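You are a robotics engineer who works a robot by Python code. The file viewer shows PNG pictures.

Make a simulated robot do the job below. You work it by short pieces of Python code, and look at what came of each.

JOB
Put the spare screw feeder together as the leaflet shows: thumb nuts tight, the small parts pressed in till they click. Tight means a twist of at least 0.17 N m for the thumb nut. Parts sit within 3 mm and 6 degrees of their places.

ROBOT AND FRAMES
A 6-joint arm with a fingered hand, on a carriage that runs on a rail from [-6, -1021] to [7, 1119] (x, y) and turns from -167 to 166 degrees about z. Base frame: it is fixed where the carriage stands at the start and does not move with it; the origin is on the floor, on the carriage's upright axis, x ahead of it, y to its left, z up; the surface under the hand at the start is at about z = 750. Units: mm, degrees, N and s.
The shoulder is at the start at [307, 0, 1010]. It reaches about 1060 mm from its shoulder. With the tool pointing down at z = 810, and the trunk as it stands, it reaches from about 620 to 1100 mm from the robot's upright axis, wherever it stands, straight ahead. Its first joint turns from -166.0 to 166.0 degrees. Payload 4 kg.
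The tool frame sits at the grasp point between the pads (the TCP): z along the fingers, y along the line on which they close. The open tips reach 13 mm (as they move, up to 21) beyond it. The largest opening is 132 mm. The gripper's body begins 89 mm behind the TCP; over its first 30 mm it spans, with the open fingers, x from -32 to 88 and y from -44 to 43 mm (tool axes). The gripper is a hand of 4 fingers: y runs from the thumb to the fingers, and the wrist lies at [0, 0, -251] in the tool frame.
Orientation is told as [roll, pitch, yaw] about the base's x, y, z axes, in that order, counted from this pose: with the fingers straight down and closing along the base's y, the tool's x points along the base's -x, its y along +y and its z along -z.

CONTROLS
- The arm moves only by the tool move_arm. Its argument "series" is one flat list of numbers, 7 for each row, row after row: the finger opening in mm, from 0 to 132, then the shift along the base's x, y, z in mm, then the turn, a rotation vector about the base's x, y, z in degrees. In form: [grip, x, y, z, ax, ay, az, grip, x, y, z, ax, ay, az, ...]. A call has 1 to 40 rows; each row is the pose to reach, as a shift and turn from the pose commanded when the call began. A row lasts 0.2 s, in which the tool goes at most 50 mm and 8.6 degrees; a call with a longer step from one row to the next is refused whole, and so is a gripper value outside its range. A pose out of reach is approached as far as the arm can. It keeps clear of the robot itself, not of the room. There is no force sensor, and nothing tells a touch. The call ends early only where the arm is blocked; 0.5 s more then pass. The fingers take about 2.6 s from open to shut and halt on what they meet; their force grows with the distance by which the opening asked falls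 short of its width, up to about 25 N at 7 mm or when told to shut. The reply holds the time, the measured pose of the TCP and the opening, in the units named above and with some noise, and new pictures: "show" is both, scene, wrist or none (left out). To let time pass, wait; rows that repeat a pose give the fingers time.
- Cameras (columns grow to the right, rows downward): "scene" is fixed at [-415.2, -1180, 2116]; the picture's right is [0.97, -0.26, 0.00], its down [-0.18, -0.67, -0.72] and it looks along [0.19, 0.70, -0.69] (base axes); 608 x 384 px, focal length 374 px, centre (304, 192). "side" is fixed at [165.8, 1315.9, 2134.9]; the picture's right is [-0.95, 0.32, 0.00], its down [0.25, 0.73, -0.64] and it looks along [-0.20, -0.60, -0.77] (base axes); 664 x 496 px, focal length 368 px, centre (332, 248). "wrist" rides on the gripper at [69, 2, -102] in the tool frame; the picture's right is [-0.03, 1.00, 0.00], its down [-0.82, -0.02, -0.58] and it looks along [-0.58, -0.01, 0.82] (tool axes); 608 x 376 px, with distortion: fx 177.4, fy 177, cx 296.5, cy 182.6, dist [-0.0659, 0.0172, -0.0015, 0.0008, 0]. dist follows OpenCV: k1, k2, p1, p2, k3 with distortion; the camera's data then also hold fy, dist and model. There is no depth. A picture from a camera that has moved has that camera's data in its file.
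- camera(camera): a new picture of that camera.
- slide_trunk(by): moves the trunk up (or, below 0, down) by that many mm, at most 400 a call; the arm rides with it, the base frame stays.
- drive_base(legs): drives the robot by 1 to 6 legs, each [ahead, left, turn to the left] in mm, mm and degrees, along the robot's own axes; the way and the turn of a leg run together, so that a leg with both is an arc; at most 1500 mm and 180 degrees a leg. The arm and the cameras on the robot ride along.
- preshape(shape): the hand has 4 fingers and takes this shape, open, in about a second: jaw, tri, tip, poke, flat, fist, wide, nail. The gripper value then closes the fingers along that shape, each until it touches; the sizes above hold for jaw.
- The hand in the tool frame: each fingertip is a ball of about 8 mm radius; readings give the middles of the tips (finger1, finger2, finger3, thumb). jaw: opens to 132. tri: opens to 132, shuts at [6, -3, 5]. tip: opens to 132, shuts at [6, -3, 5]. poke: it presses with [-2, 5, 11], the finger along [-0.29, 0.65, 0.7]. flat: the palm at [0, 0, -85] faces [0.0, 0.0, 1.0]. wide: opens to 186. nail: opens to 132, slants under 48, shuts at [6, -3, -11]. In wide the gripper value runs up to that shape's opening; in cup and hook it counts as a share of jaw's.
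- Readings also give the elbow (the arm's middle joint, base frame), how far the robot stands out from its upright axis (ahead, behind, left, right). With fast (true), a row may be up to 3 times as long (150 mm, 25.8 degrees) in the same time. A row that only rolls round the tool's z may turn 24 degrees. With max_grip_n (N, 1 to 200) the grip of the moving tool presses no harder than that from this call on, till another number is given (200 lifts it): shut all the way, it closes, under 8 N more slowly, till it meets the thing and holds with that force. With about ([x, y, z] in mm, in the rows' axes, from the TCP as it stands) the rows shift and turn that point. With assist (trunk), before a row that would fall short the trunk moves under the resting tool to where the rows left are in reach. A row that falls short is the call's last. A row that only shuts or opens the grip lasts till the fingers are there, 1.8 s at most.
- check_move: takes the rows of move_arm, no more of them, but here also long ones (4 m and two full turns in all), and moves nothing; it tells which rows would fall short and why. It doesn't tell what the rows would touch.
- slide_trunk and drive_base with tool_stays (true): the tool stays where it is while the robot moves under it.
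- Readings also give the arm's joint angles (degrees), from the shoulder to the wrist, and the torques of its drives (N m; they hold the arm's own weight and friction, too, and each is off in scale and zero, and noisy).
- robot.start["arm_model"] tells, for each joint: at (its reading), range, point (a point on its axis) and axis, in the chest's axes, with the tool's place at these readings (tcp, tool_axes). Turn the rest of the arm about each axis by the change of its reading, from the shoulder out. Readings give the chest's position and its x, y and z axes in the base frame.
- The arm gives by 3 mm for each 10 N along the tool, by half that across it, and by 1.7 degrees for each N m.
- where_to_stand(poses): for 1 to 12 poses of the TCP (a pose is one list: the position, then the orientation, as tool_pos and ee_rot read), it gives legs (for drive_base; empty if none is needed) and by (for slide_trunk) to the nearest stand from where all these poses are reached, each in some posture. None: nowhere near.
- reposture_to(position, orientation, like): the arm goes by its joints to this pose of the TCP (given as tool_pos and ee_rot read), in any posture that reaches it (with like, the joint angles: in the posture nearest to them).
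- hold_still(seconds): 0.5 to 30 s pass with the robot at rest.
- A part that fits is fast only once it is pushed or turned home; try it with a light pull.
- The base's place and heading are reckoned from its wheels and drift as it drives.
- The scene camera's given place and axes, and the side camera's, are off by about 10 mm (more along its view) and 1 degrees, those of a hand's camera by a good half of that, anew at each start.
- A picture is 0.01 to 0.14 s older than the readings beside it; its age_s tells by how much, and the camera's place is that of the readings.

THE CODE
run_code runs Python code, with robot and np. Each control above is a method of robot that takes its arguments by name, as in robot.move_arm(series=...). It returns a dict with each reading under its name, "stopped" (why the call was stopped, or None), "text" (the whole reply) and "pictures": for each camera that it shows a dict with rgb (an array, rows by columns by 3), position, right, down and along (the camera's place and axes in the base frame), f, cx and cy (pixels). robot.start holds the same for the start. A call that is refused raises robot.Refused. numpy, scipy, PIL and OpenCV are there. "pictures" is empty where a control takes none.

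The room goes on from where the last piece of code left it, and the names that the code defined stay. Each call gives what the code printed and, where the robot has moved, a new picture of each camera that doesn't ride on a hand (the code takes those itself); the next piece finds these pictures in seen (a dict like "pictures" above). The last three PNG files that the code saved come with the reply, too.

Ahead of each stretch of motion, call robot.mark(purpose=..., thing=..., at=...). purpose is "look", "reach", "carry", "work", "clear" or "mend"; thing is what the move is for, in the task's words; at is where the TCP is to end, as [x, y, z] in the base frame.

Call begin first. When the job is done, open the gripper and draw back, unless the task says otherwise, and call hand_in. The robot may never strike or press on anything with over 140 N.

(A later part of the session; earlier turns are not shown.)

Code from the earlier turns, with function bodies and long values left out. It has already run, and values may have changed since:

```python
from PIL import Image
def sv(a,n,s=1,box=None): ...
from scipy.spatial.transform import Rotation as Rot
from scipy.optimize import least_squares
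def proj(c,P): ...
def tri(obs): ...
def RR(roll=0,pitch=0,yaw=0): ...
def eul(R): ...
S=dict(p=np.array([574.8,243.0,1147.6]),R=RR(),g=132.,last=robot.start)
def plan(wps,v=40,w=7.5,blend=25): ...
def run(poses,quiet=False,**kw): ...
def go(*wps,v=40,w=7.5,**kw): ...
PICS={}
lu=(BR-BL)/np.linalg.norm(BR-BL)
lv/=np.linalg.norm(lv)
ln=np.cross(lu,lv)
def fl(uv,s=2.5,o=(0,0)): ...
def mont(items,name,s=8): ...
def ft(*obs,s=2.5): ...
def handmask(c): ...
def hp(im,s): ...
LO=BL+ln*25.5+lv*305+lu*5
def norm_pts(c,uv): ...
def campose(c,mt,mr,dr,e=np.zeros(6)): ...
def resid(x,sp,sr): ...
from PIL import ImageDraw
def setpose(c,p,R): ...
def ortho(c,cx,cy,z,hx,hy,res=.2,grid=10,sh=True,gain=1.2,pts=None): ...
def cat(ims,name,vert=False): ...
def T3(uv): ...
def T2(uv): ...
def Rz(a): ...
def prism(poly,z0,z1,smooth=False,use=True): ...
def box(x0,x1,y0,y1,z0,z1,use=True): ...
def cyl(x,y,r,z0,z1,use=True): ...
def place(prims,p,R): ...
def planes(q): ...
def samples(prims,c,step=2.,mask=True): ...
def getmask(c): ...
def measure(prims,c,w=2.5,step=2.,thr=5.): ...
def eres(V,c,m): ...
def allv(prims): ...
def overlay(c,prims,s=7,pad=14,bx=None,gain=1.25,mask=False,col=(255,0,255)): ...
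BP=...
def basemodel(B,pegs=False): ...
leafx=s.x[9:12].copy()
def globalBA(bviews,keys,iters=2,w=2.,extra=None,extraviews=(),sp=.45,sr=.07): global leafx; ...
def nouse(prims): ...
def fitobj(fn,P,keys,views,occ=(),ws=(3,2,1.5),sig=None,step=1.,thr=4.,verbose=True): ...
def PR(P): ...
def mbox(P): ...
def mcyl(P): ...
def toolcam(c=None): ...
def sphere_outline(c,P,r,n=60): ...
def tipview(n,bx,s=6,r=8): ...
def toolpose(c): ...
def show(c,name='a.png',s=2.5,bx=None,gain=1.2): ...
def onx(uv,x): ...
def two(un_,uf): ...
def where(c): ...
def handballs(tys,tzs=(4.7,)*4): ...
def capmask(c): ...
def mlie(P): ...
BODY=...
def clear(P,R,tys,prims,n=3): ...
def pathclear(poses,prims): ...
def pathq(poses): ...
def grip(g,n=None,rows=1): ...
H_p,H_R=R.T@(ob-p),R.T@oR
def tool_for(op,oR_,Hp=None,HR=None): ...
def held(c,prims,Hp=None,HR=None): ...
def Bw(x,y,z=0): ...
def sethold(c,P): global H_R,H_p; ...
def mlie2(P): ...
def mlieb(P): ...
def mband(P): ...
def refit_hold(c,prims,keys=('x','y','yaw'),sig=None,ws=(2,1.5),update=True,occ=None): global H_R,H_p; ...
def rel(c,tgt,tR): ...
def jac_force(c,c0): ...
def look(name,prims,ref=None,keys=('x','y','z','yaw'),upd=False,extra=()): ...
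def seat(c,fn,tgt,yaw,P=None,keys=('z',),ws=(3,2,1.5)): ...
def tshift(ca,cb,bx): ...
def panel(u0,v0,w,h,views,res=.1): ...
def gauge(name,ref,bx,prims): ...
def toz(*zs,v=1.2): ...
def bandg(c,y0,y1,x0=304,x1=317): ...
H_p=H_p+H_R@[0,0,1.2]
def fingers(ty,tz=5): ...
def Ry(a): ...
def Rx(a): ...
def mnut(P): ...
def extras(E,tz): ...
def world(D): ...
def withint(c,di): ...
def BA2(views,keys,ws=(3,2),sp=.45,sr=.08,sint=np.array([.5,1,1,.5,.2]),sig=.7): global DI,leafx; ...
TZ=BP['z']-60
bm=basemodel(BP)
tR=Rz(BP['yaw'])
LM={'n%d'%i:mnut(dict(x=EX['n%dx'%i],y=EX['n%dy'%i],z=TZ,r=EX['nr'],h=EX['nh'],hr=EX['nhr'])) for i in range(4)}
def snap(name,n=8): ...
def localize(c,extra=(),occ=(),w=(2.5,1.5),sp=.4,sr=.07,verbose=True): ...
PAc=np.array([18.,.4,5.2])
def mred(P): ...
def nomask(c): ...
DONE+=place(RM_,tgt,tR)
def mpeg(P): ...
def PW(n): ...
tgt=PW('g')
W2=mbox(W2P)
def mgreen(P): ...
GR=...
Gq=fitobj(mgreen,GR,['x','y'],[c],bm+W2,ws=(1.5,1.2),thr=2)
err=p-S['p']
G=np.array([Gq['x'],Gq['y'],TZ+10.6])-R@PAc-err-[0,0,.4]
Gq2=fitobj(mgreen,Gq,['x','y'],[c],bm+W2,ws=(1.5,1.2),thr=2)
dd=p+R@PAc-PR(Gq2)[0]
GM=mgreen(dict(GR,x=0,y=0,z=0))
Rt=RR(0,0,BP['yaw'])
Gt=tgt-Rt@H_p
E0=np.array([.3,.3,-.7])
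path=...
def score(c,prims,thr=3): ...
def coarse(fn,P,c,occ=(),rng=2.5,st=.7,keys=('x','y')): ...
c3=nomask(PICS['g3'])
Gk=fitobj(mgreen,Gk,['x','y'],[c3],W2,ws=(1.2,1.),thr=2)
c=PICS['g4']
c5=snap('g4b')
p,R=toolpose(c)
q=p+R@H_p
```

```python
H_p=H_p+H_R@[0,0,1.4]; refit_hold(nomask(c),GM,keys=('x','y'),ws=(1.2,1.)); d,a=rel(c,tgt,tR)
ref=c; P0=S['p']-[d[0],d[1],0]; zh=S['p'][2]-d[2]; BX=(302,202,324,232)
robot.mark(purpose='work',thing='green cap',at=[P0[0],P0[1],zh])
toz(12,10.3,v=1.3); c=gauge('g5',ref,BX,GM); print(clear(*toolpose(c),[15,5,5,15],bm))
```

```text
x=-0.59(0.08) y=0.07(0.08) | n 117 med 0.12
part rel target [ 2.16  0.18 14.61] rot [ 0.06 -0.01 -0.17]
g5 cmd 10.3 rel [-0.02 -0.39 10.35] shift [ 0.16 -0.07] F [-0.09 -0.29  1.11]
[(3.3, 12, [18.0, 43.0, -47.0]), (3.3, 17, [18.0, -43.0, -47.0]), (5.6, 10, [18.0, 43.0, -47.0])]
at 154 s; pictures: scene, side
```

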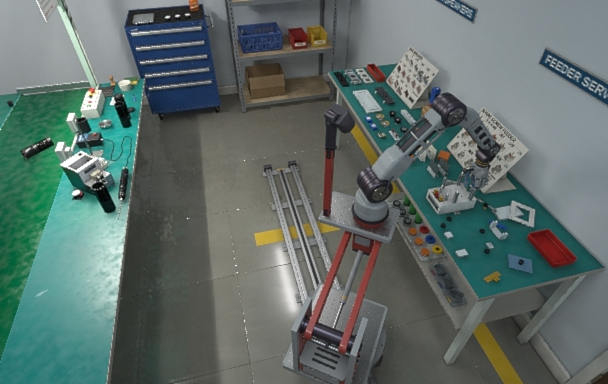

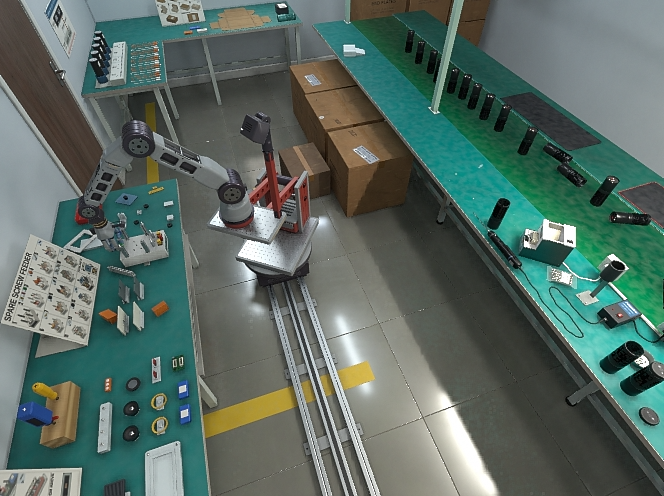

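```python
P0=P0+[0,.3,0]; toz(5,v=1.2); c=gauge('g6',ref,BX,GM)
p,R=toolpose(c)
if (p+R@H_p-tgt)[2]<6:
    toz(.5,v=1.2); c=gauge('g7',ref,BX,GM)
overlay(c,place(GM,tgt,tR)+bm,10,bx=(280,185,345,255),gain=1.5).save('a.png')
```

```text
g6 cmd 5.0 rel [-0.44  0.38  4.57] shift [0.52 0.44] F [ 0.8  -0.67  0.93]
g7 cmd 0.5 rel [-0.14  0.39  0.38] shift [ 1.12 -0.58] F [ 1.2  -0.16  0.85]
at 156 s; pictures: scene, side, a.png
```

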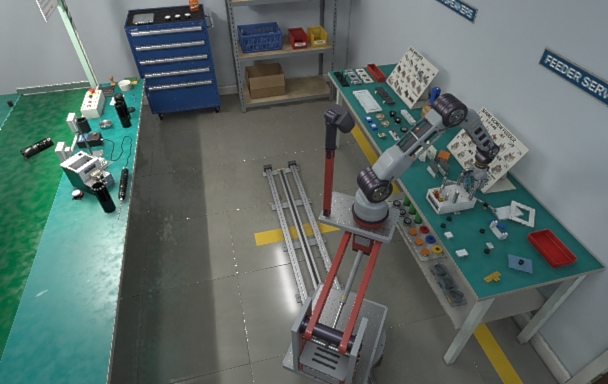

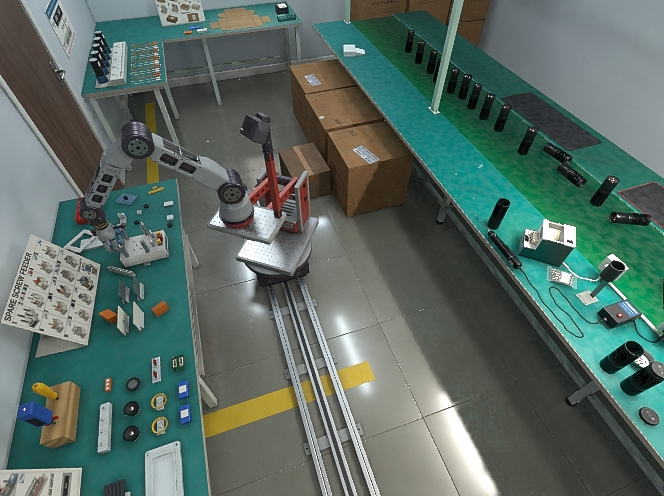

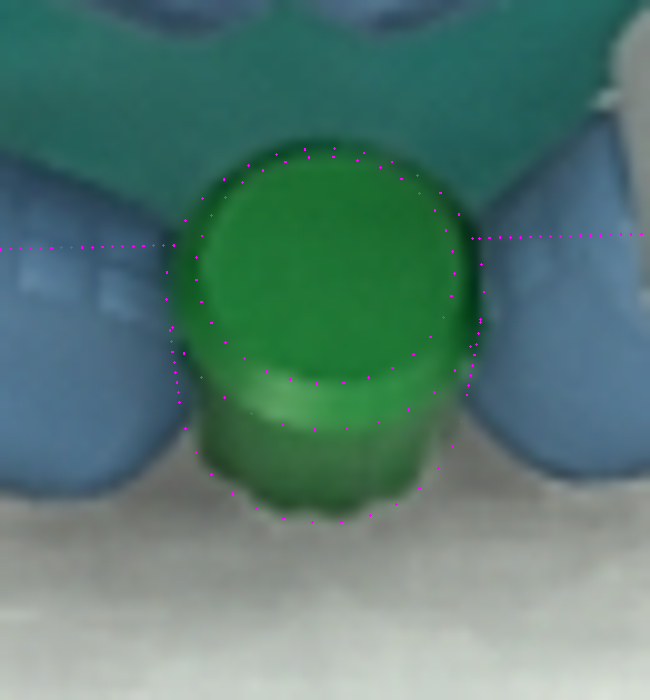

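```python
toz(-5.5,v=1.3); c=gauge('g8',ref,BX,GM); p,R=toolpose(c); F8=jac_force(c,PICS['g7'])[2]; z8=(p+R@H_p-tgt)[2]; print(c['tips'])
z0=z8+.15*F8; print('seat at',z0)
toz(z0+.2,v=1.2); c=gauge('g9',ref,BX,GM); print(c['tq'],PICS['g7']['tq'],ref['tq'])
toz(z0+1.2,v=1); c=gauge('g10',ref,BX,GM); print(c['tq'])
```

```text
g8 cmd -5.5 rel [ 0.14  0.21 -1.29] shift [ 1.2  -1.74] F [ 1.62 -1.17  8.59]
[[18.0, 12.7, 3.7], [-18.0, 5.2, 4.0], [-17.6, -5.4, 3.5], [18.0, -16.1, 3.9]]
seat at -0.12723837495998258
g9 cmd 0.07 rel [-1.11 -1.21  0.22] shift [ 1.74 -1.58] F [ 3.42 -1.32  0.02]
[0.22, -21.75, 0.25, -4.49, 0.32, 0.79, -0.12] [0.57, -21.36, 0.46, -5.99, -0.04, 0.37, -0.08] [0.86, -21.9, 0.44, -7.15, -0.02, 0.13, -0.14]
g10 cmd 1.07 rel [ 0.04  0.58 -0.27] shift [ 1.6  -1.26] F [ 3.89 -1.01 -0.83]
[0.21, -21.96, 0.22, -4.85, 0.21, 0.98, -0.05]
at 159 s; pictures: scene, side
```

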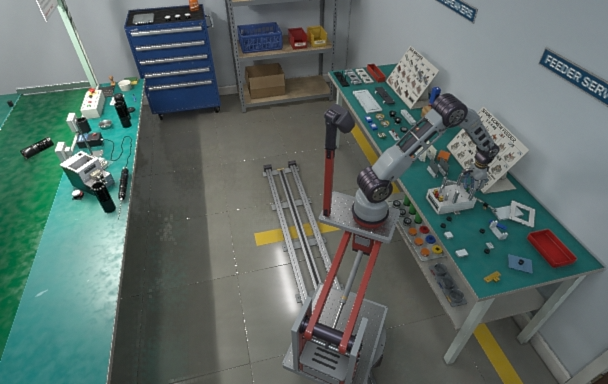

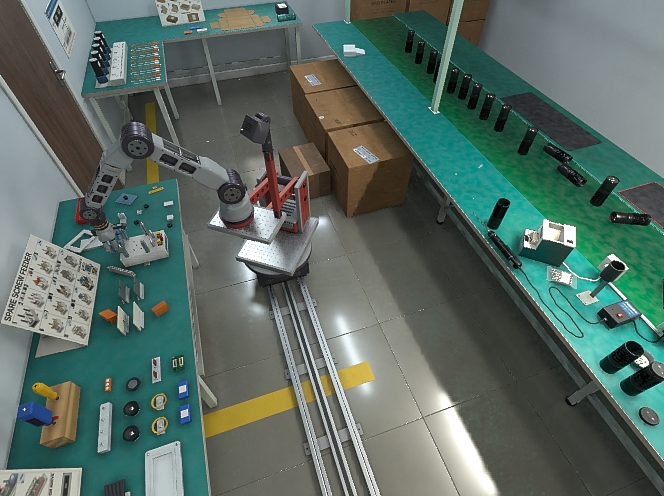

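```python
robot.mark(purpose='clear',thing='green cap',at=(S['p']+[5,0,30]).tolist())
toz(-1,v=1.2); grip(34)
go((S['p']+[2,0,12],None,34,4),(S['p']+[10,0,30],None,34,8),quiet=True)
c=snap('g11'); localize(c); Gf=fitobj(mgreen,dict(GR,x=tgt[0],y=tgt[1],z=tgt[2]),['x','y'],[nomask(c)],bm,ws=(1.5,1.2)); print(tgt)
DONE+=place(GM,tgt,tR)
ov=overlay(c,place(GM,tgt,tR),8,pad=12)
def crop(n,P,r=30,s=7,gain=1.5):
    c=PICS[n] if isinstance(n,str) else n; u,v=np.array([607,375])-proj(c,P)[0]; bx=(int(u-r),int(v-r),int(u+r),int(v+r)); print(n if isinstance(n,str) else '',bx); return show(c,None,s,bx,gain)
cat([crop('start',[600,318,770]),crop('a1',[600,318,770]),crop('b3',[600,305,770],40,5),ov],'a.png')
cat([crop('start',[810,290,770]),crop('a1',[810,290,770]),crop('b0',[810,290,770],45,4.6),crop('b2',[810,290,770],45,4.6)],'b.png')
```

```text
t 161.2 pos [748.7, -42.3, 824.5] rot [0.0, 0.2, -0.5] grip 36.8 | cmd [749.04 -45.23 823.59] [ 0.    0.   -0.29] | q [49.0, 36.3, 0.0, 101.6, 0.1, 42.3, -86.2] stopped: None
tips [[18.2, 28.1, 4.7], [-18.2, 24.0, 5.0], [-18.4, -25.9, 5.8], [18.0, -26.9, 5.7]]
loc e [ 0.35 -0.07 -1.31  0.06 -0.09  0.01] n 630 med 0.2
x=732.87(0.09) y=-44.89(0.05) | n 109 med 0.08
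[732.48 -44.87 809.87]
start (250, 239, 310, 299)
a1 (244, 320, 304, 380)
b3 (14, 237, 94, 317)
start (263, 169, 323, 229)
a1 (266, 188, 326, 248)
b0 (70, 206, 160, 296)
b2 (81, 153, 171, 243)
at 163 s; pictures: scene, side, a.png, b.png
```

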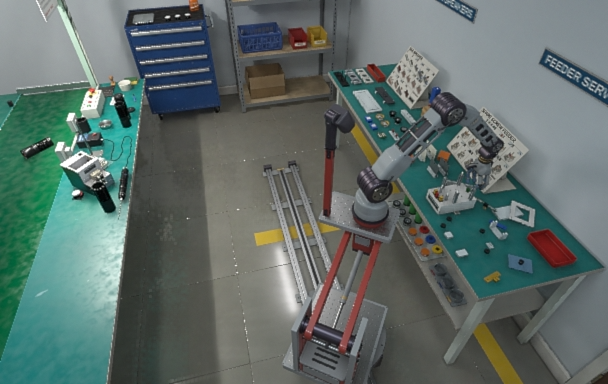

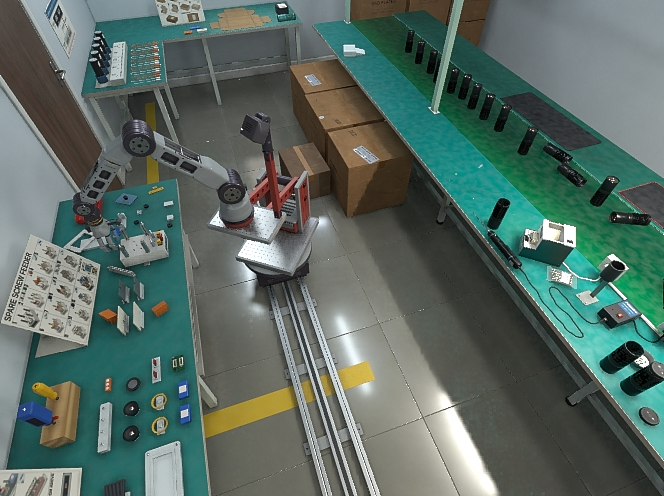

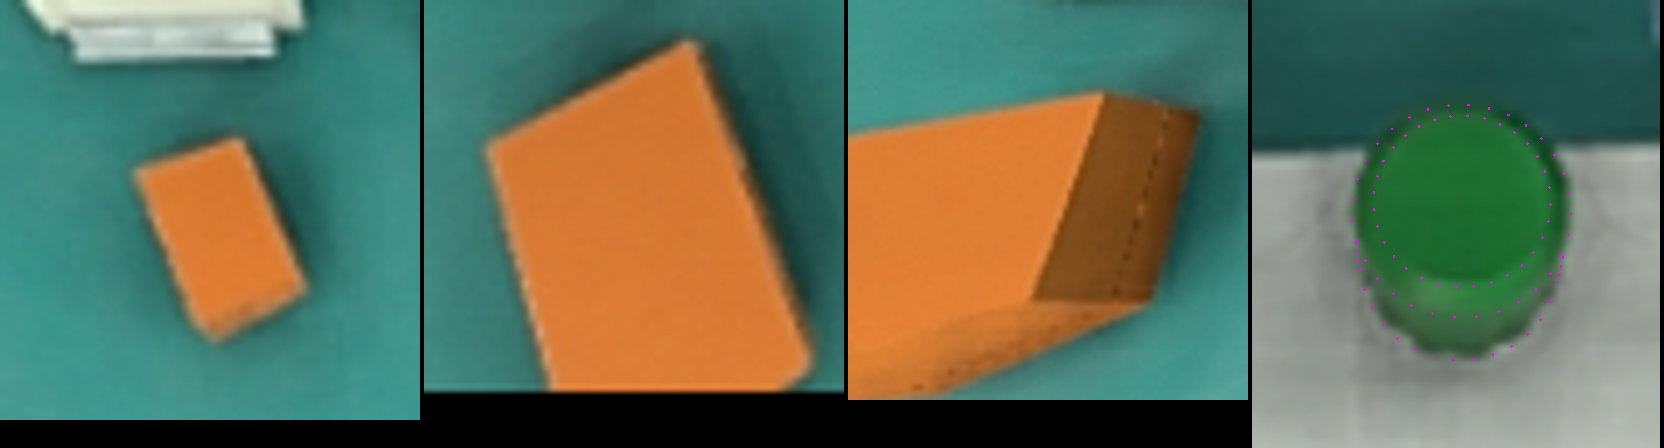

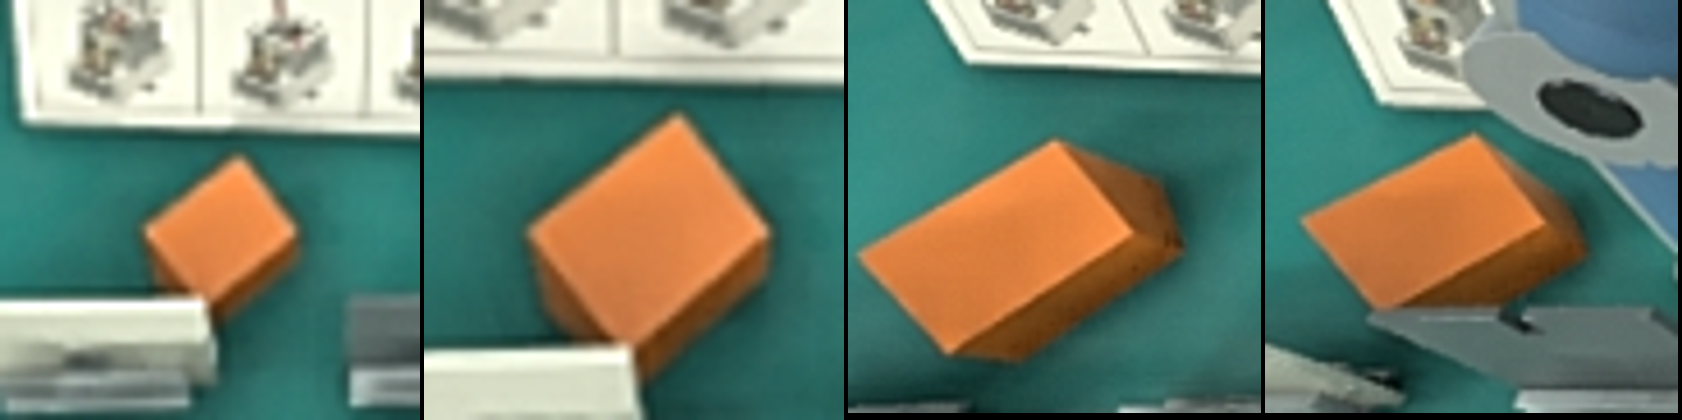

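```python
def cp(n,uv,bx,s,x0=0): return (PICS[n],fl((uv[0]-x0,uv[1]),s,bx))
for nm,a,b,c_ in(('far',(239,157),(676,114),(1057,140)),('right',(298,232),(769,232),(1131,231)),('left',(145,231),(527,233),(859,257))):
    print(nm,tri([cp('start',a,(263,169),7),cp('a1',b,(266,188),7,424),cp('b0',c_,(70,206),4.6,848)]))
print('near',tri([cp('a1',(630,352),(266,188),7,424),cp('b0',(950,353),(70,206),4.6,848)]))
print('o1 far right',tri([cp('start',(241,138),(250,239),7),cp('a1',(693,41),(244,320),7,424),cp('b3',(1104,93),(14,237),5,848)]))
print('o1 far left',tri([cp('start',(135,172),(250,239),7),cp('a1',(486,147),(244,320),7,424)]))
print('o1 near right',tri([cp('start',(306,290),(250,239),7),cp('a1',(812,360),(244,320),7,424),cp('b3',(1031,299),(14,237),5,848)]))
```

```text
far (array([827.43, 278.4 , 794.94]), [0.3, 0.3, 0.0])
right (array([799.86, 252.73, 774.85]), [0.4, 0.6, 1.0])
left (array([789.09, 318.51, 794.72]), [0.6, 0.6, 0.0])
near (array([762.81, 292.21, 774.58]), [0.3, 0.3])
o1 far right (array([627.22, 309.12, 774.41]), [0.1, 0.3, 0.3])
o1 far left (array([611.31, 343.49, 793.3 ]), [0.0, 0.0])
o1 near right (array([577.04, 284.62, 773.82]), [2.7, 1.7, 1.2])
at 163 s; pictures: none, as the robot has not moved
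```

```python
def mwedge(P):
    a,b=P['a']/2,P['b']/2; return place([prism([(-a,-b),(a,-b),(a,b),(-a,b)],0,[P['lo'],P['lo'],P['hi'],P['hi']])],*PR(P))
WALLS=[box(676,681,146,232,TZ,826),box(735,740,146,232,TZ,826),box(676,681,285,391,TZ,826),box(735,740,285,391,TZ,826)]
O2=fitobj(mwedge,dict(x=794.8,y=285.5,z=TZ,yaw=-46.5,a=55.5,b=37.6,lo=24.7,hi=45),['x','y','yaw','a','b','lo','hi'],['start','a1','b0','b1','b2'],WALLS,ws=(2,1.5))
O1=fitobj(mwedge,dict(O2,x=593.8,y=313.9,yaw=26),['x','y','yaw','a','b','lo','hi'],['start','a1','b3','b2'],WALLS,ws=(2,1.5))
n_=ln+leafx[0]/100*lu+leafx[1]/100*lv; O_=LO+lu*200-lv*150+ln*leafx[2]; n_/=np.linalg.norm(n_)
U_=np.cross([0,0,1],n_);U_/=np.linalg.norm(U_); U_*=np.sign(U_@lu); V_=np.cross(U_,n_); V_*=-np.sign(V_[2])
P4=panel(52,-110,80,80,['L3']); P6=panel(-190,-22,80,80,['L1']); P5=panel(132,-110,80,80,['L3'])
sv(np.hstack([P4,P6]),'a.png',1)
cat([crop('b1',[750,50,770],60,4.5),crop('b2',[750,50,770],60,4.5),crop('y1j',[750,50,770],40,6.7)],'b.png')
```

```text
x=794.85(0.04) y=285.82(0.09) yaw=-47.22(0.14) a=55.92(0.08) b=37.00(0.16) lo=23.95(0.11) hi=46.22(0.12) | n 844 med 0.05
x=594.42(0.05) y=314.36(0.09) yaw=26.05(0.15) a=56.02(0.11) b=37.10(0.16) lo=24.12(0.10) hi=45.72(0.49) | n 512 med 0.11
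b1 (189, 229, 309, 349)
b2 (191, 167, 311, 287)
y1j (242, 84, 322, 164)
at 163 s; pictures: a.png, b.png
```

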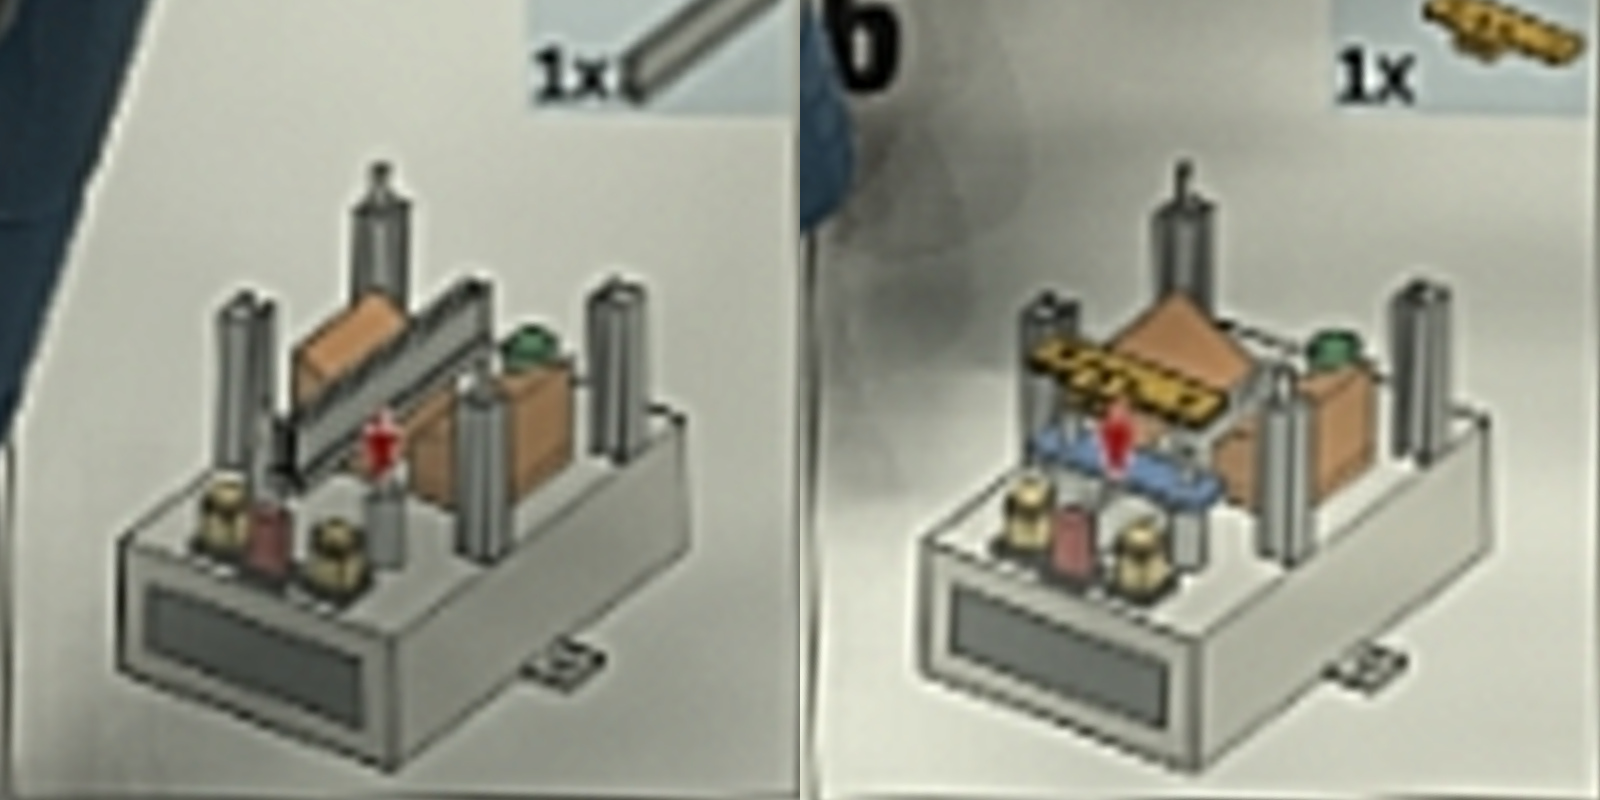

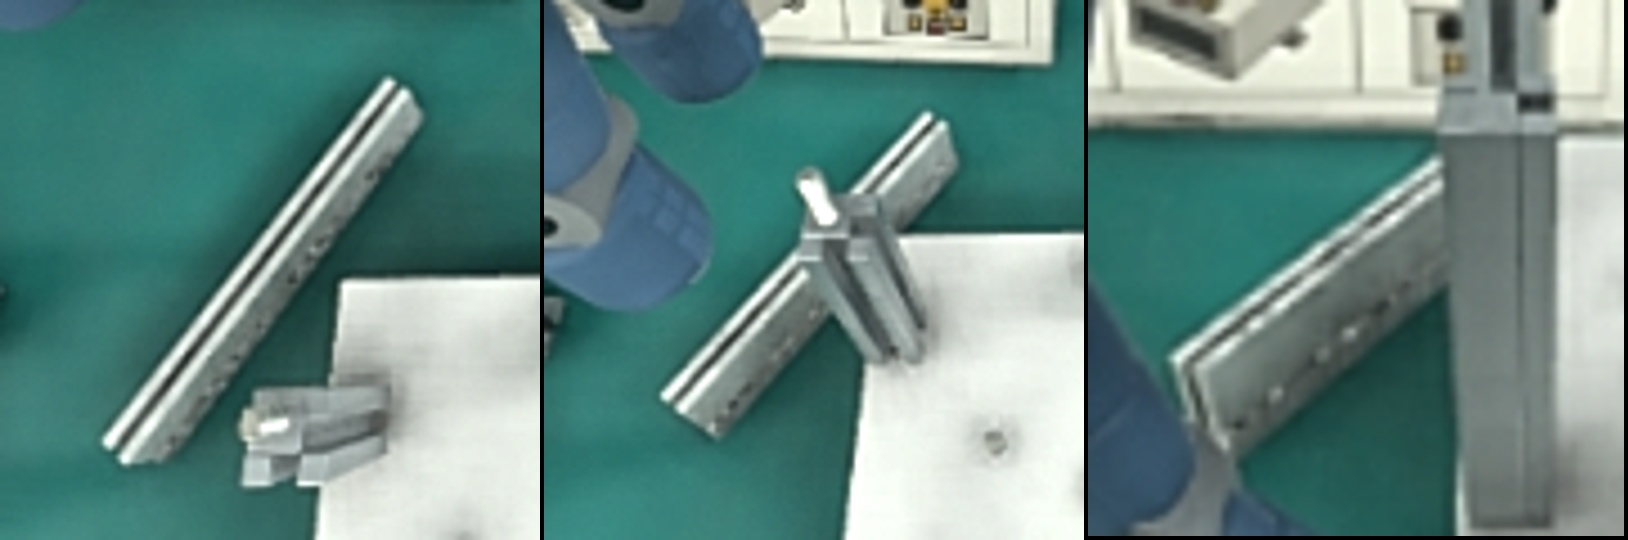

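```python
e1=tri([cp('b1',(398,84),(189,229),4.5),cp('b2',(937,118),(191,167),4.5,544),(PICS['start'],fl((1047,715),5,(170,150-96)))][:2]); e2=tri([cp('b1',(114,452),(189,229),4.5),cp('b2',(671,403),(191,167),4.5,544),cp('y1j',(1186,366),(242,84),6.7,1088)]); print(e1,e2)
def mrail(P):
    a,b,g=P['a']/2,P['b']/2,P['g']/2; return place([box(-a,a,g,b,0,P['h']),box(-a,a,-b,-g,0,P['h']),box(-a,a,-g,g,0,P['h']-12)],*PR(P))
m_=(e1[0]+e2[0])/2; dv=e1[0]-e2[0]
RL=fitobj(mrail,dict(x=m_[0],y=m_[1],z=TZ,yaw=np.degrees(np.arctan2(dv[1],dv[0])),a=np.linalg.norm(dv),b=11,g=3.5,h=m_[2]-TZ),['x','y','yaw','a','b','g','h'],['start','a1','b0','b1','b2','b3','y1j','g4'],bm,ws=(2,1.5))
def leafcam(pts):
    X=np.array([p_[0] for p_ in pts],float);uv=np.array([p_[1] for p_ in pts],float)
    def pr(x,X):
        Q=X@Rot.from_rotvec(x[:3]).as_matrix().T; return x[3]*Q[:,:2]/(1+Q[:,2:]*x[6])+x[4:6]
    az,el=np.radians(35),np.radians(30); fw=np.array([np.cos(az)*np.cos(el),np.sin(az)*np.cos(el),-np.sin(el)]); rt=np.array([np.sin(az),-np.cos(az),0]); R_=np.array([rt,np.cross(fw,rt),fw])
    s_=least_squares(lambda x:(pr(x,X)-uv).ravel(),np.r_[Rot.from_matrix(R_).as_rotvec(),2.5,400,480,0]); print('leaf res',np.abs(s_.fun).max(),s_.x[3],s_.x[6]*1000); return lambda X:pr(s_.x,np.array(X,float))
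LP=[((-98,64,0),(121,540)),((-98,-64,0),(391,640)),((98,-64,0),(683,420)),((-98,64,-60),(121,670)),((-98,-64,-60),(391,771)),((98,-64,-60),(690,548)),((67.8,57.7,85.6),(381,168)),((65.4,-55.2,70),(617,291)),((-24.8,55.2,70),(246,305))]
pr4=leafcam(LP)
def drawleaf(img,pr,prims,off=(0,0),s=2):
    im=Image.fromarray(img).resize((img.shape[1]*s,img.shape[0]*s),Image.BICUBIC); d=ImageDraw.Draw(im)
    for q in prims:
        uv=(pr(q['v'])+off)*s;n=q['n']
        for i in range(n):
            j=(i+1)%n
            for a,b in((i,j),(n+i,n+j))+(((i,n+i),) if n==4 else ()): d.line([tuple(uv[a]),tuple(uv[b])],fill=(0,255,255))
    return im
WB=mwedge(dict(O2,x=20.3,y=27,z=0,yaw=0))+mwedge(dict(O2,x=20.3,y=-27,z=0,yaw=180))
cat([drawleaf(P4,pr4,WB[1:]+mrail(dict(RL,x=-14.85,y=0,z=40,yaw=0))[:2]).crop((400,450,1300,1250)),drawleaf(P6,pr4,WB,(7,0)).crop((400,450,1300,1250))],'a.png')
cat([overlay(n,mrail(RL)+nouse(bm),6) for n in('b1','b2')],'b.png')
```

```text
(array([810.01,  12.58, 777.36]), [0.2, 0.2]) (array([703.42,  87.44, 776.78]), [0.3, 0.3, 0.1])
x=756.33(0.09) y=49.52(0.07) yaw=-34.95(0.02) a=129.55(0.22) b=10.79(0.05) g=3.20(0.04) h=28.36(0.06) | n 2190 med 0.09
leaf res 3.0584424131097308 2.5983194196746213 0.06373857966704992
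at 163 s; pictures: a.png, b.png
```

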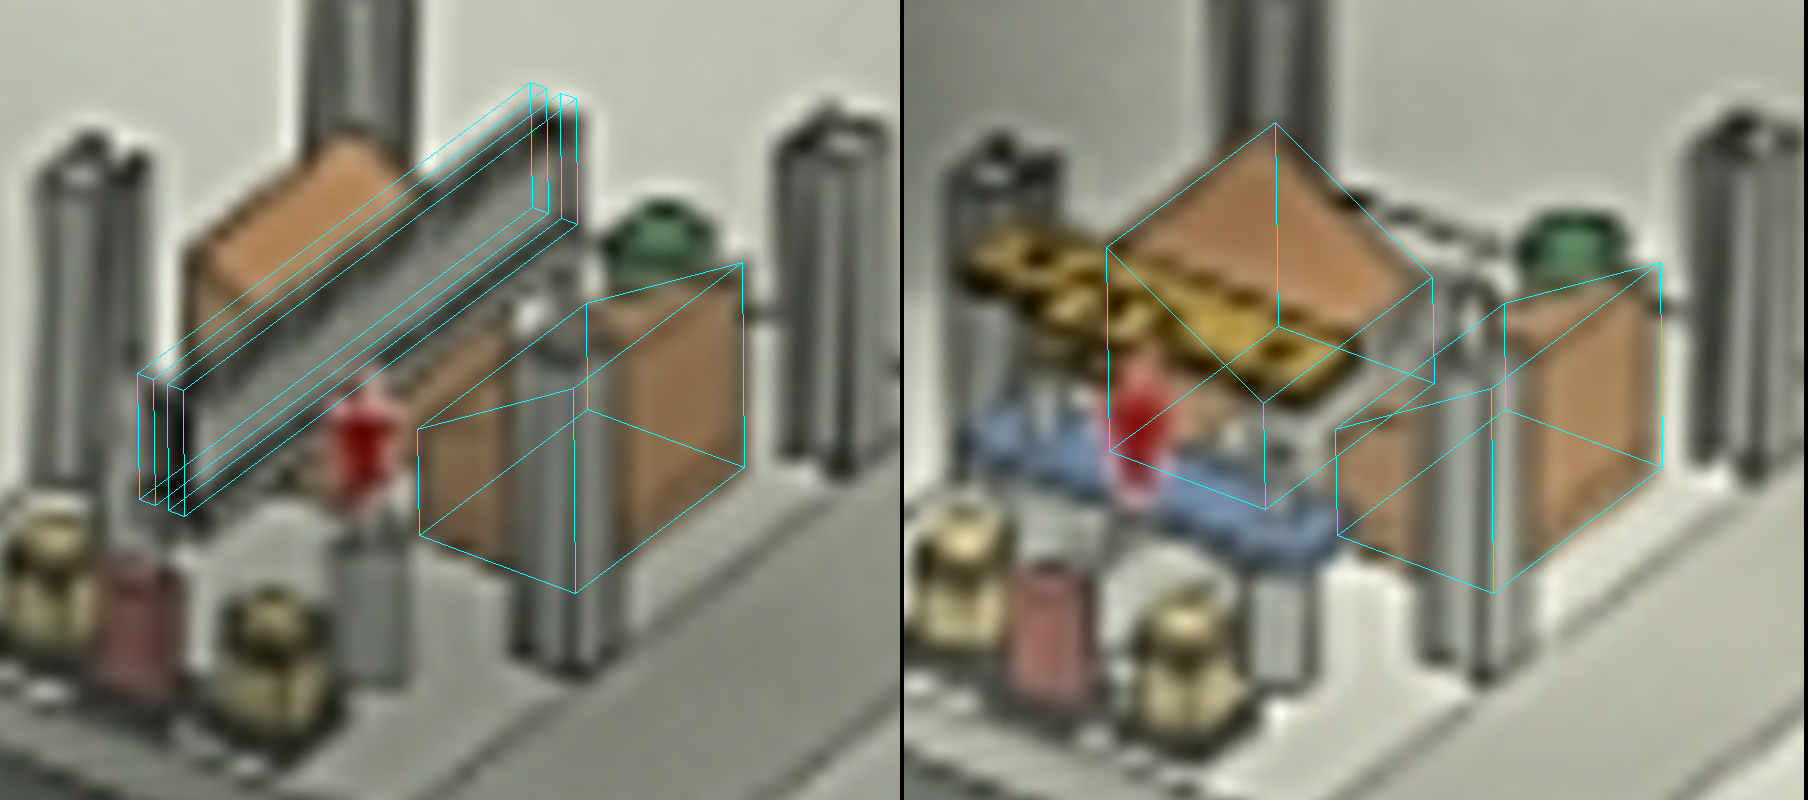

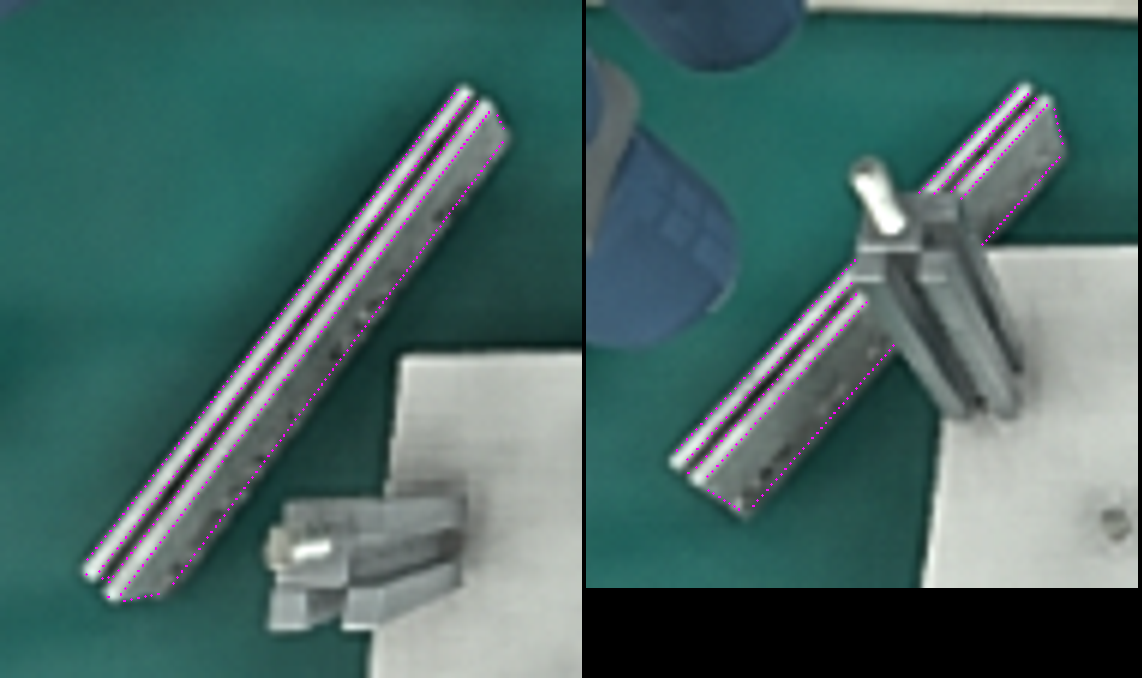

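```python
LEAF=[prism([(868,-45),(1040,-50),(1065,400),(893,400)],750,[760,1040,1040,760])]
RAILP=mrail(RL); ENV=bm+DONE+WALLS+LEAF+RAILP
R1=RR(0,0,O2['yaw']); G=np.array([O2['x'],O2['y'],TZ+21.2]); print(clear(G,R1,35,ENV))
path=plan([(S['p']+[12,0,40],None,34,14),(S['p']+[15,10,85],None,40,25),([785,150,915],RR(0,0,-25),54),(G+[-5,-20,100],R1,54),(G+[0,0,62],R1,54,20),(G+[0,0,45],R1,54,7)])
print(pathclear(path[3:],ENV+mwedge(O2)))
robot.mark(purpose='reach',thing='orange wedge',at=G.tolist())
run(path)
c=snap('o1'); p,R=where(c)
Oq=fitobj(mwedge,O2,['x','y','yaw'],[c],WALLS,ws=(3,1.5))
overlay(c,mwedge(Oq)+WALLS,2.5,bx=(0,0,608,376)).save('a.png')
```

```text
[(9.0, 43, [18.0, -48.0, -59.0]), (19.7, 41, [-18.0, -50.0, -52.0]), (52.5, 42, [70.0, -25.0, -108.0])]
(9.1, 48, [18.0, 35.0, 5.0])
t 166.9 pos [794.9, 286.7, 815.9] rot [0.1, 0.4, -47.1] grip 54.2 | cmd [794.85 285.82 816.07] [  0.     0.   -47.22] | q [21.6, 54.0, 0.0, 67.1, 0.4, 59.0, -12.4] stopped: None
tool [794.39 286.86 815.51] [  0.08   0.39 -47.05] err [-0.47  1.04 -0.56] [0.34 0.21 0.17]
x=794.84(0.05) y=284.88(0.04) yaw=-47.32(0.10) | n 263 med 0.11
at 167 s; pictures: scene, side, a.png
```

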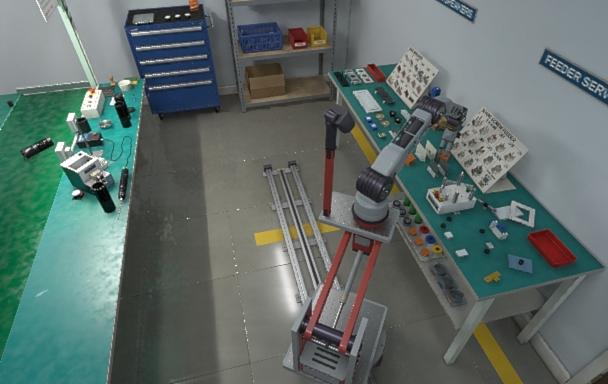

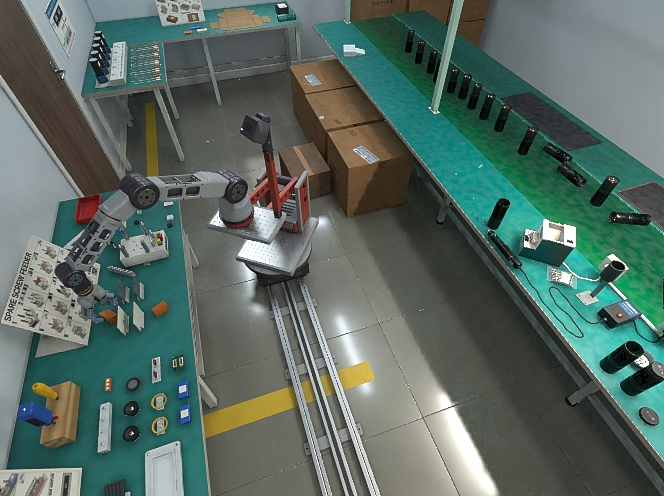

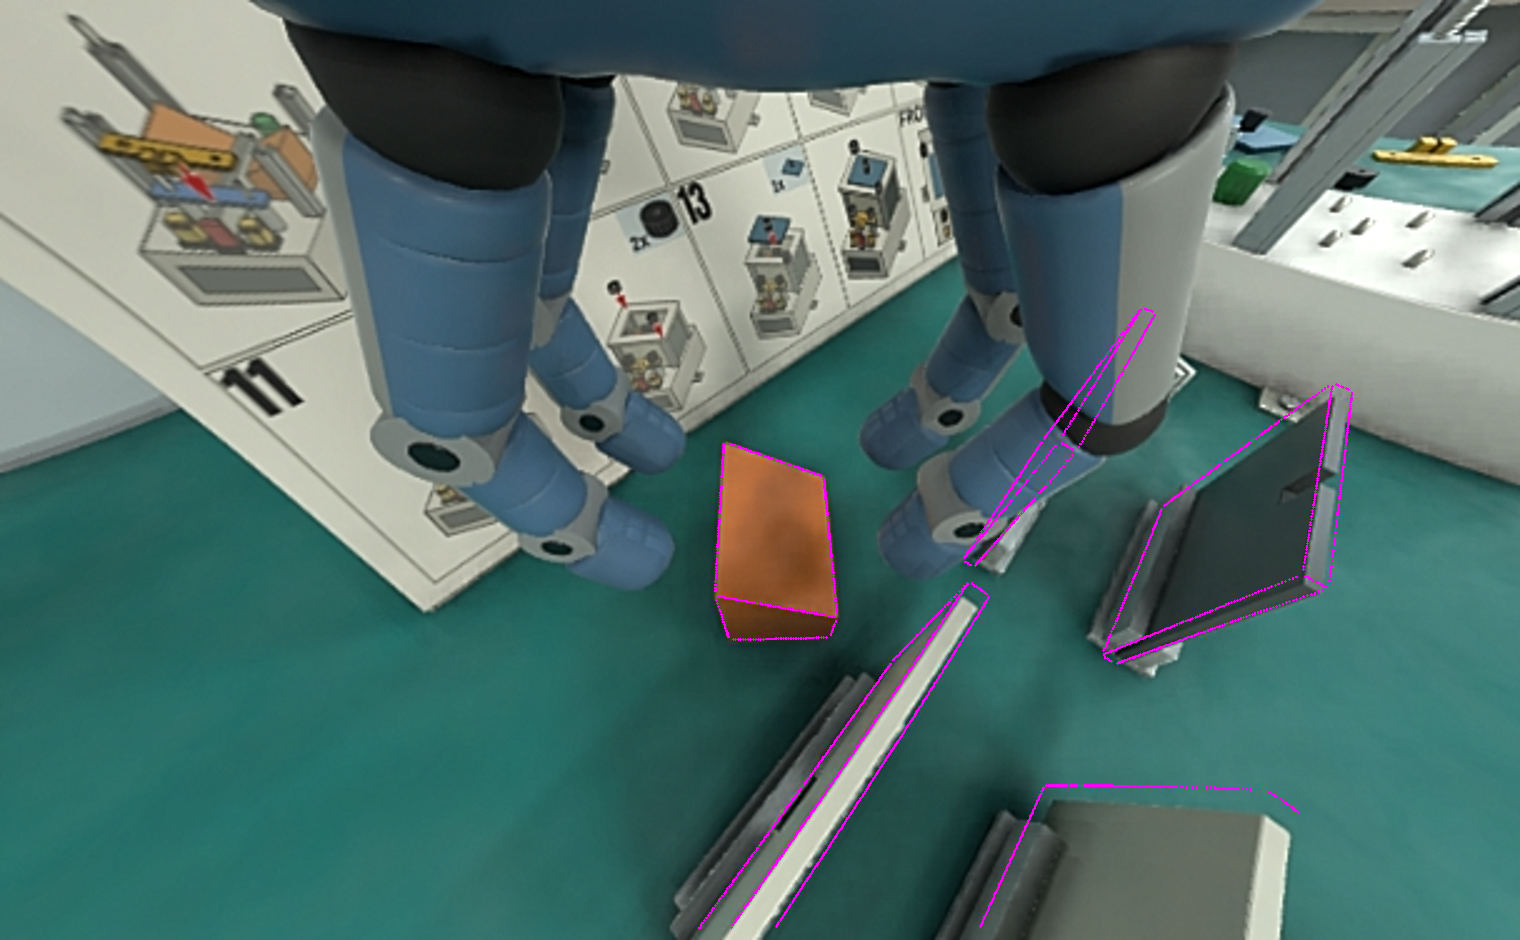

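```python
import inspect
show('o1','a.png',2.5)
r=robot.camera(camera='side'); Image.fromarray(r['pictures']['side']['rgb']).resize((1328,992),Image.BICUBIC).save('b.png')
print(list(PICS.keys())); print(LM.keys(), len(DONE), len(bm)); print(BODY)
```

```text
['start', 'a1', 'L1', 'L2', 'L3', 'b0', 'b1', 'b2', 'b3', 'y1a', 'y1b', 'y1c', 'y1d', 'y1e', 'y1f', 'y1g', 'y1h', 'y1i', 'y1j', 'y1k', 'y1l', 'y1m', 'y1n', 'y1o', 'y1p', 'y1q', 'y1r', 'y1s', 'y1t', 'y1u', 'y1v0', 'y1v1', 'y1v2', 'y1v3', 'y1v4', 'y1v5', 'y1w0', 'y1x', 'y1z', 'y2a', 'y2b', 'y2c', 'y2d', 'y2e', 'y2f', 'y2g0', 'y2h0', 'y2h1', 'y2h2', 'y2h3', 'y2i0', 'y2i1', 'y2i2', 'y2i3', 'y2i4', 'y2j', 'y2k0', 'y2k1', 'y2k2', 'y2l', 'y2m', 'y2n', 'y2o', 'y2z', 'r1', 'r2', 'r3', 'r4', 'r5', 'r6', 'r7', 'r8', 'r9', 'r10', 'r11', 'r12', 'r13', 'g1', 'g2', 'g3', 'g4', 'g4b', 'g5', 'g6', 'g7', 'g8', 'g9', 'g10', 'g11', 'o1']
dict_keys(['n0', 'n1', 'n2', 'n3', 'w1', 'pegs', 'w2']) 5 35
[[ -15.  -25. -108.   19.]
 [ -15.    0. -108.   19.]
 [ -15.   25. -108.   19.]
 [  10.  -25. -108.   19.]
 [  10.    0. -108.   19.]
 [  10.   25. -108.   19.]
 [  40.  -25. -108.   19.]
 [  40.    0. -108.   19.]
 [  40.   25. -108.   19.]
 [  70.  -25. -108.   19.]
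 [  70.    0. -108.   19.]
 [  70.   25. -108.   19.]
 [   0.    0. -140.   45.]
 [   0.    0. -170.   45.]
 [   0.    0. -200.   45.]
 [   0.    0. -230.   45.]
 [   0.    0. -260.   45.]
 [  55.    0. -135.   30.]]
at 167 s; pictures: a.png, b.png
```

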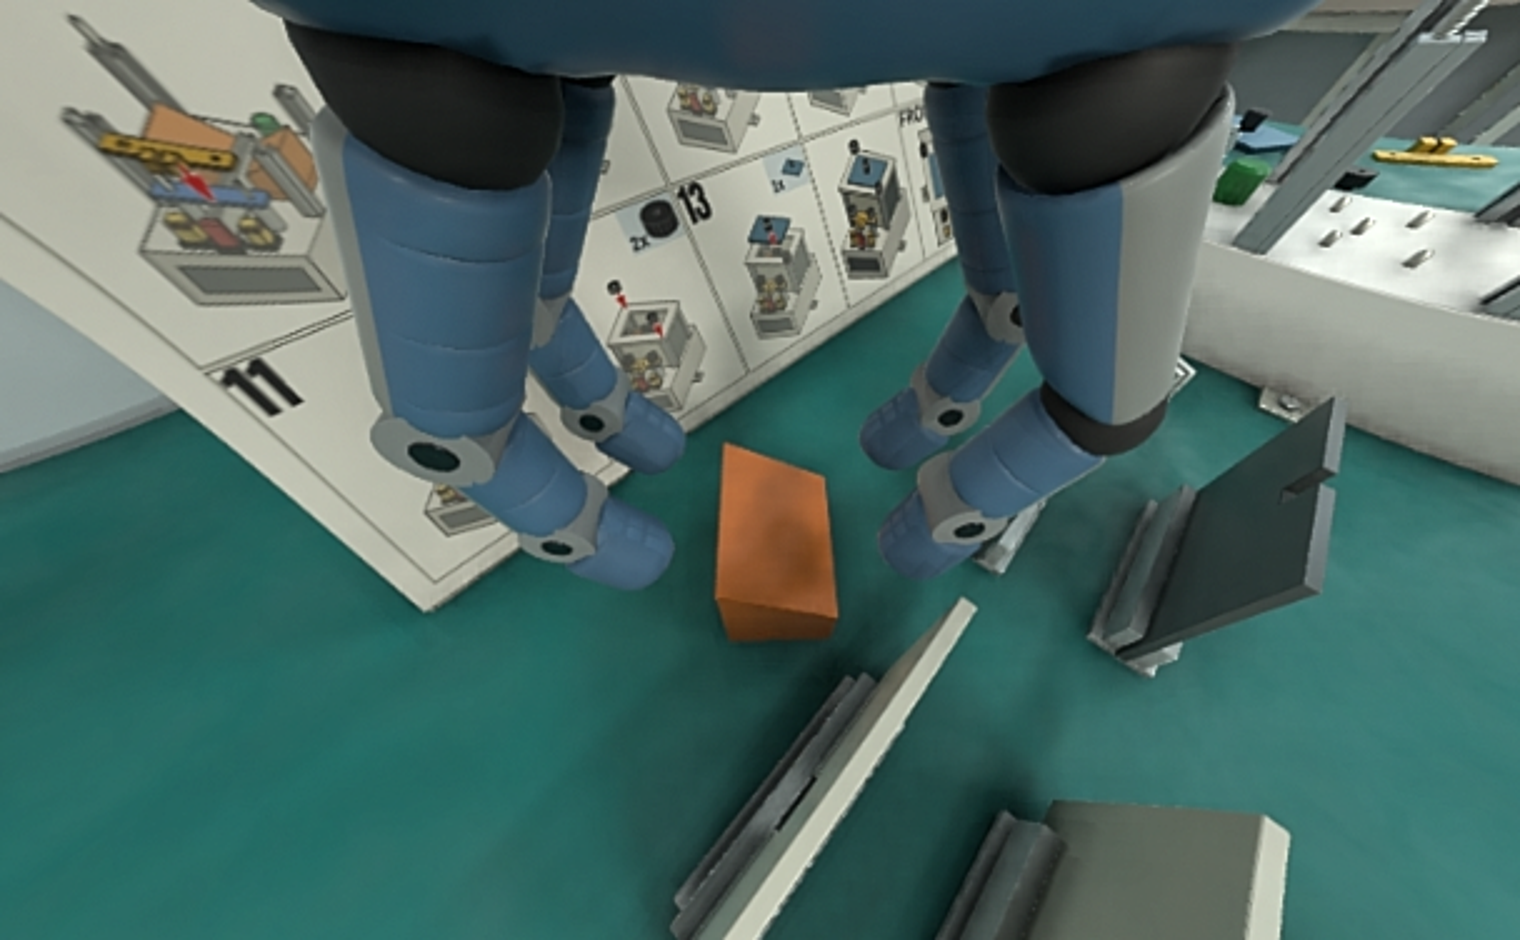

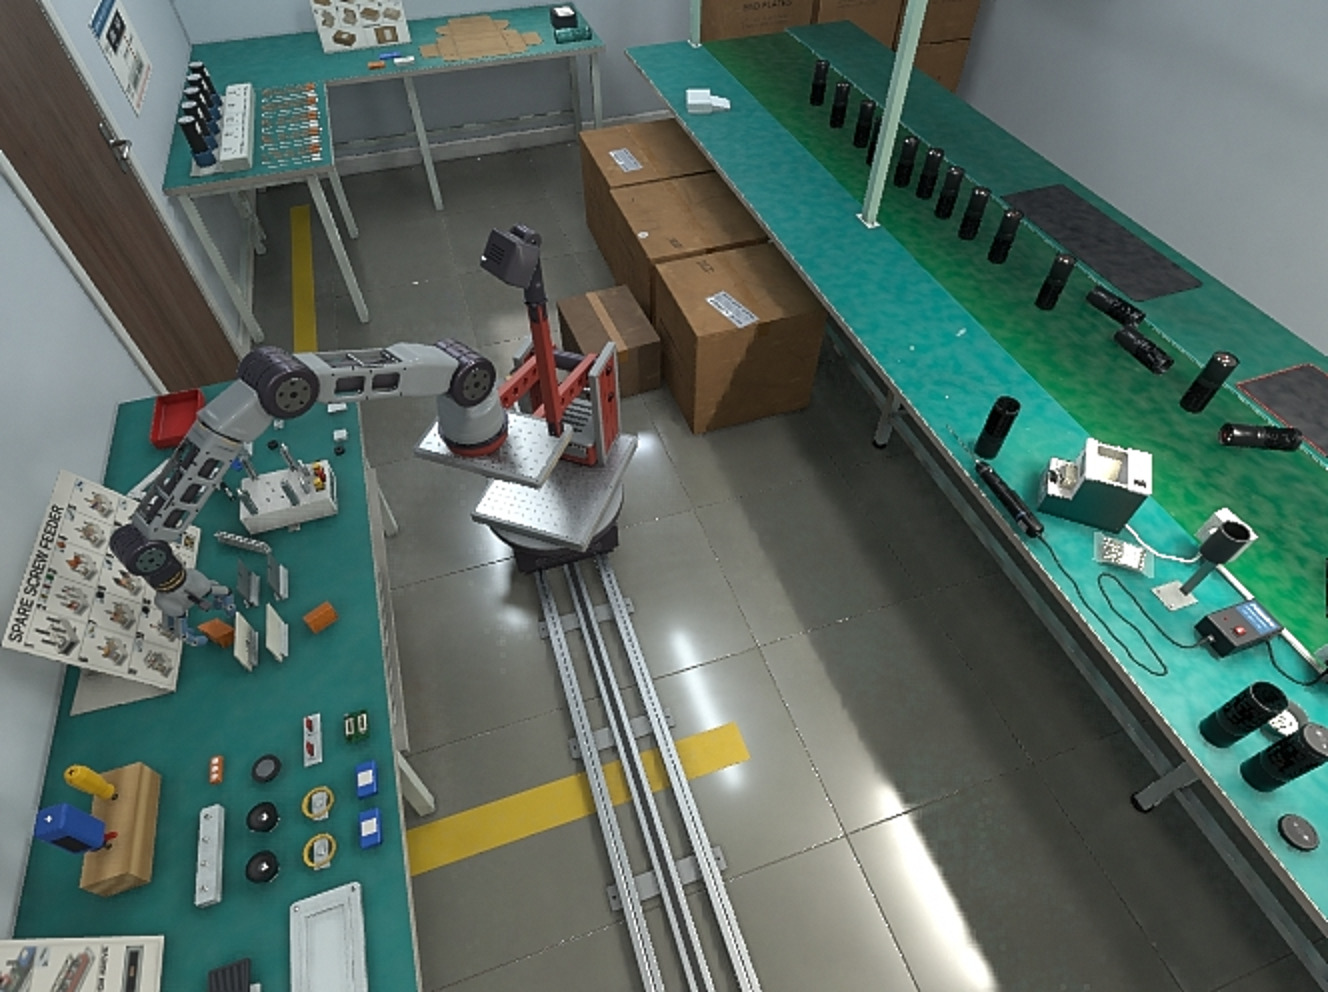

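```python
c=PICS['o1']; p,R=toolpose(c); err=p-S['p']; print(err)
Pg=np.array([Oq['x'],Oq['y'],TZ+21.2])-err; Rg=RR(0,0,-47.3)
path=plan([(Pg+[0,0,14],Rg,54,7),(Pg,Rg,54,4)])
print(pathclear(path,WALLS),pathclear(path,LEAF if isinstance(LEAF,list) else [LEAF]),pathclear(path,mwedge(Oq)))
robot.mark(purpose='reach',thing='orange wedge',at=Pg.tolist())
run(path)
c=snap('o2'); p,R=toolpose(c); print(p,eul(R),c['tips'])
Oq2=fitobj(mwedge,Oq,['x','y','yaw'],[c]); 
cat([overlay(c,mwedge(Oq2),s=5),show(c,None,1.5)],'a.png')
```

```text
[-0.47  1.04 -0.56]
(10.6, 3, [18.0, -42.0, -6.0]) (59.6, 0, [-18.0, 49.0, -17.0]) (8.1, 0, [18.0, 35.0, 5.0])
t 168.8 pos [795.7, 284.5, 771.7] rot [0.0, 0.4, -47.1] grip 54.2 | cmd [795.31 283.84 771.64] [  0.    0.  -47.3] | q [21.8, 57.2, 0.0, 67.8, 0.4, 55.1, -12.6] stopped: None
[795.18 285.51 771.66] [ -0.07   0.38 -47.08] [[18.1, 35.2, 4.9], [-18.2, 35.4, 5.3], [-18.1, -34.6, 5.6], [18.4, -34.3, 4.7]]
x=795.01(0.04) y=285.16(0.03) yaw=-47.60(0.08) | n 353 med 0.18
at 169 s; pictures: scene, side, a.png
```

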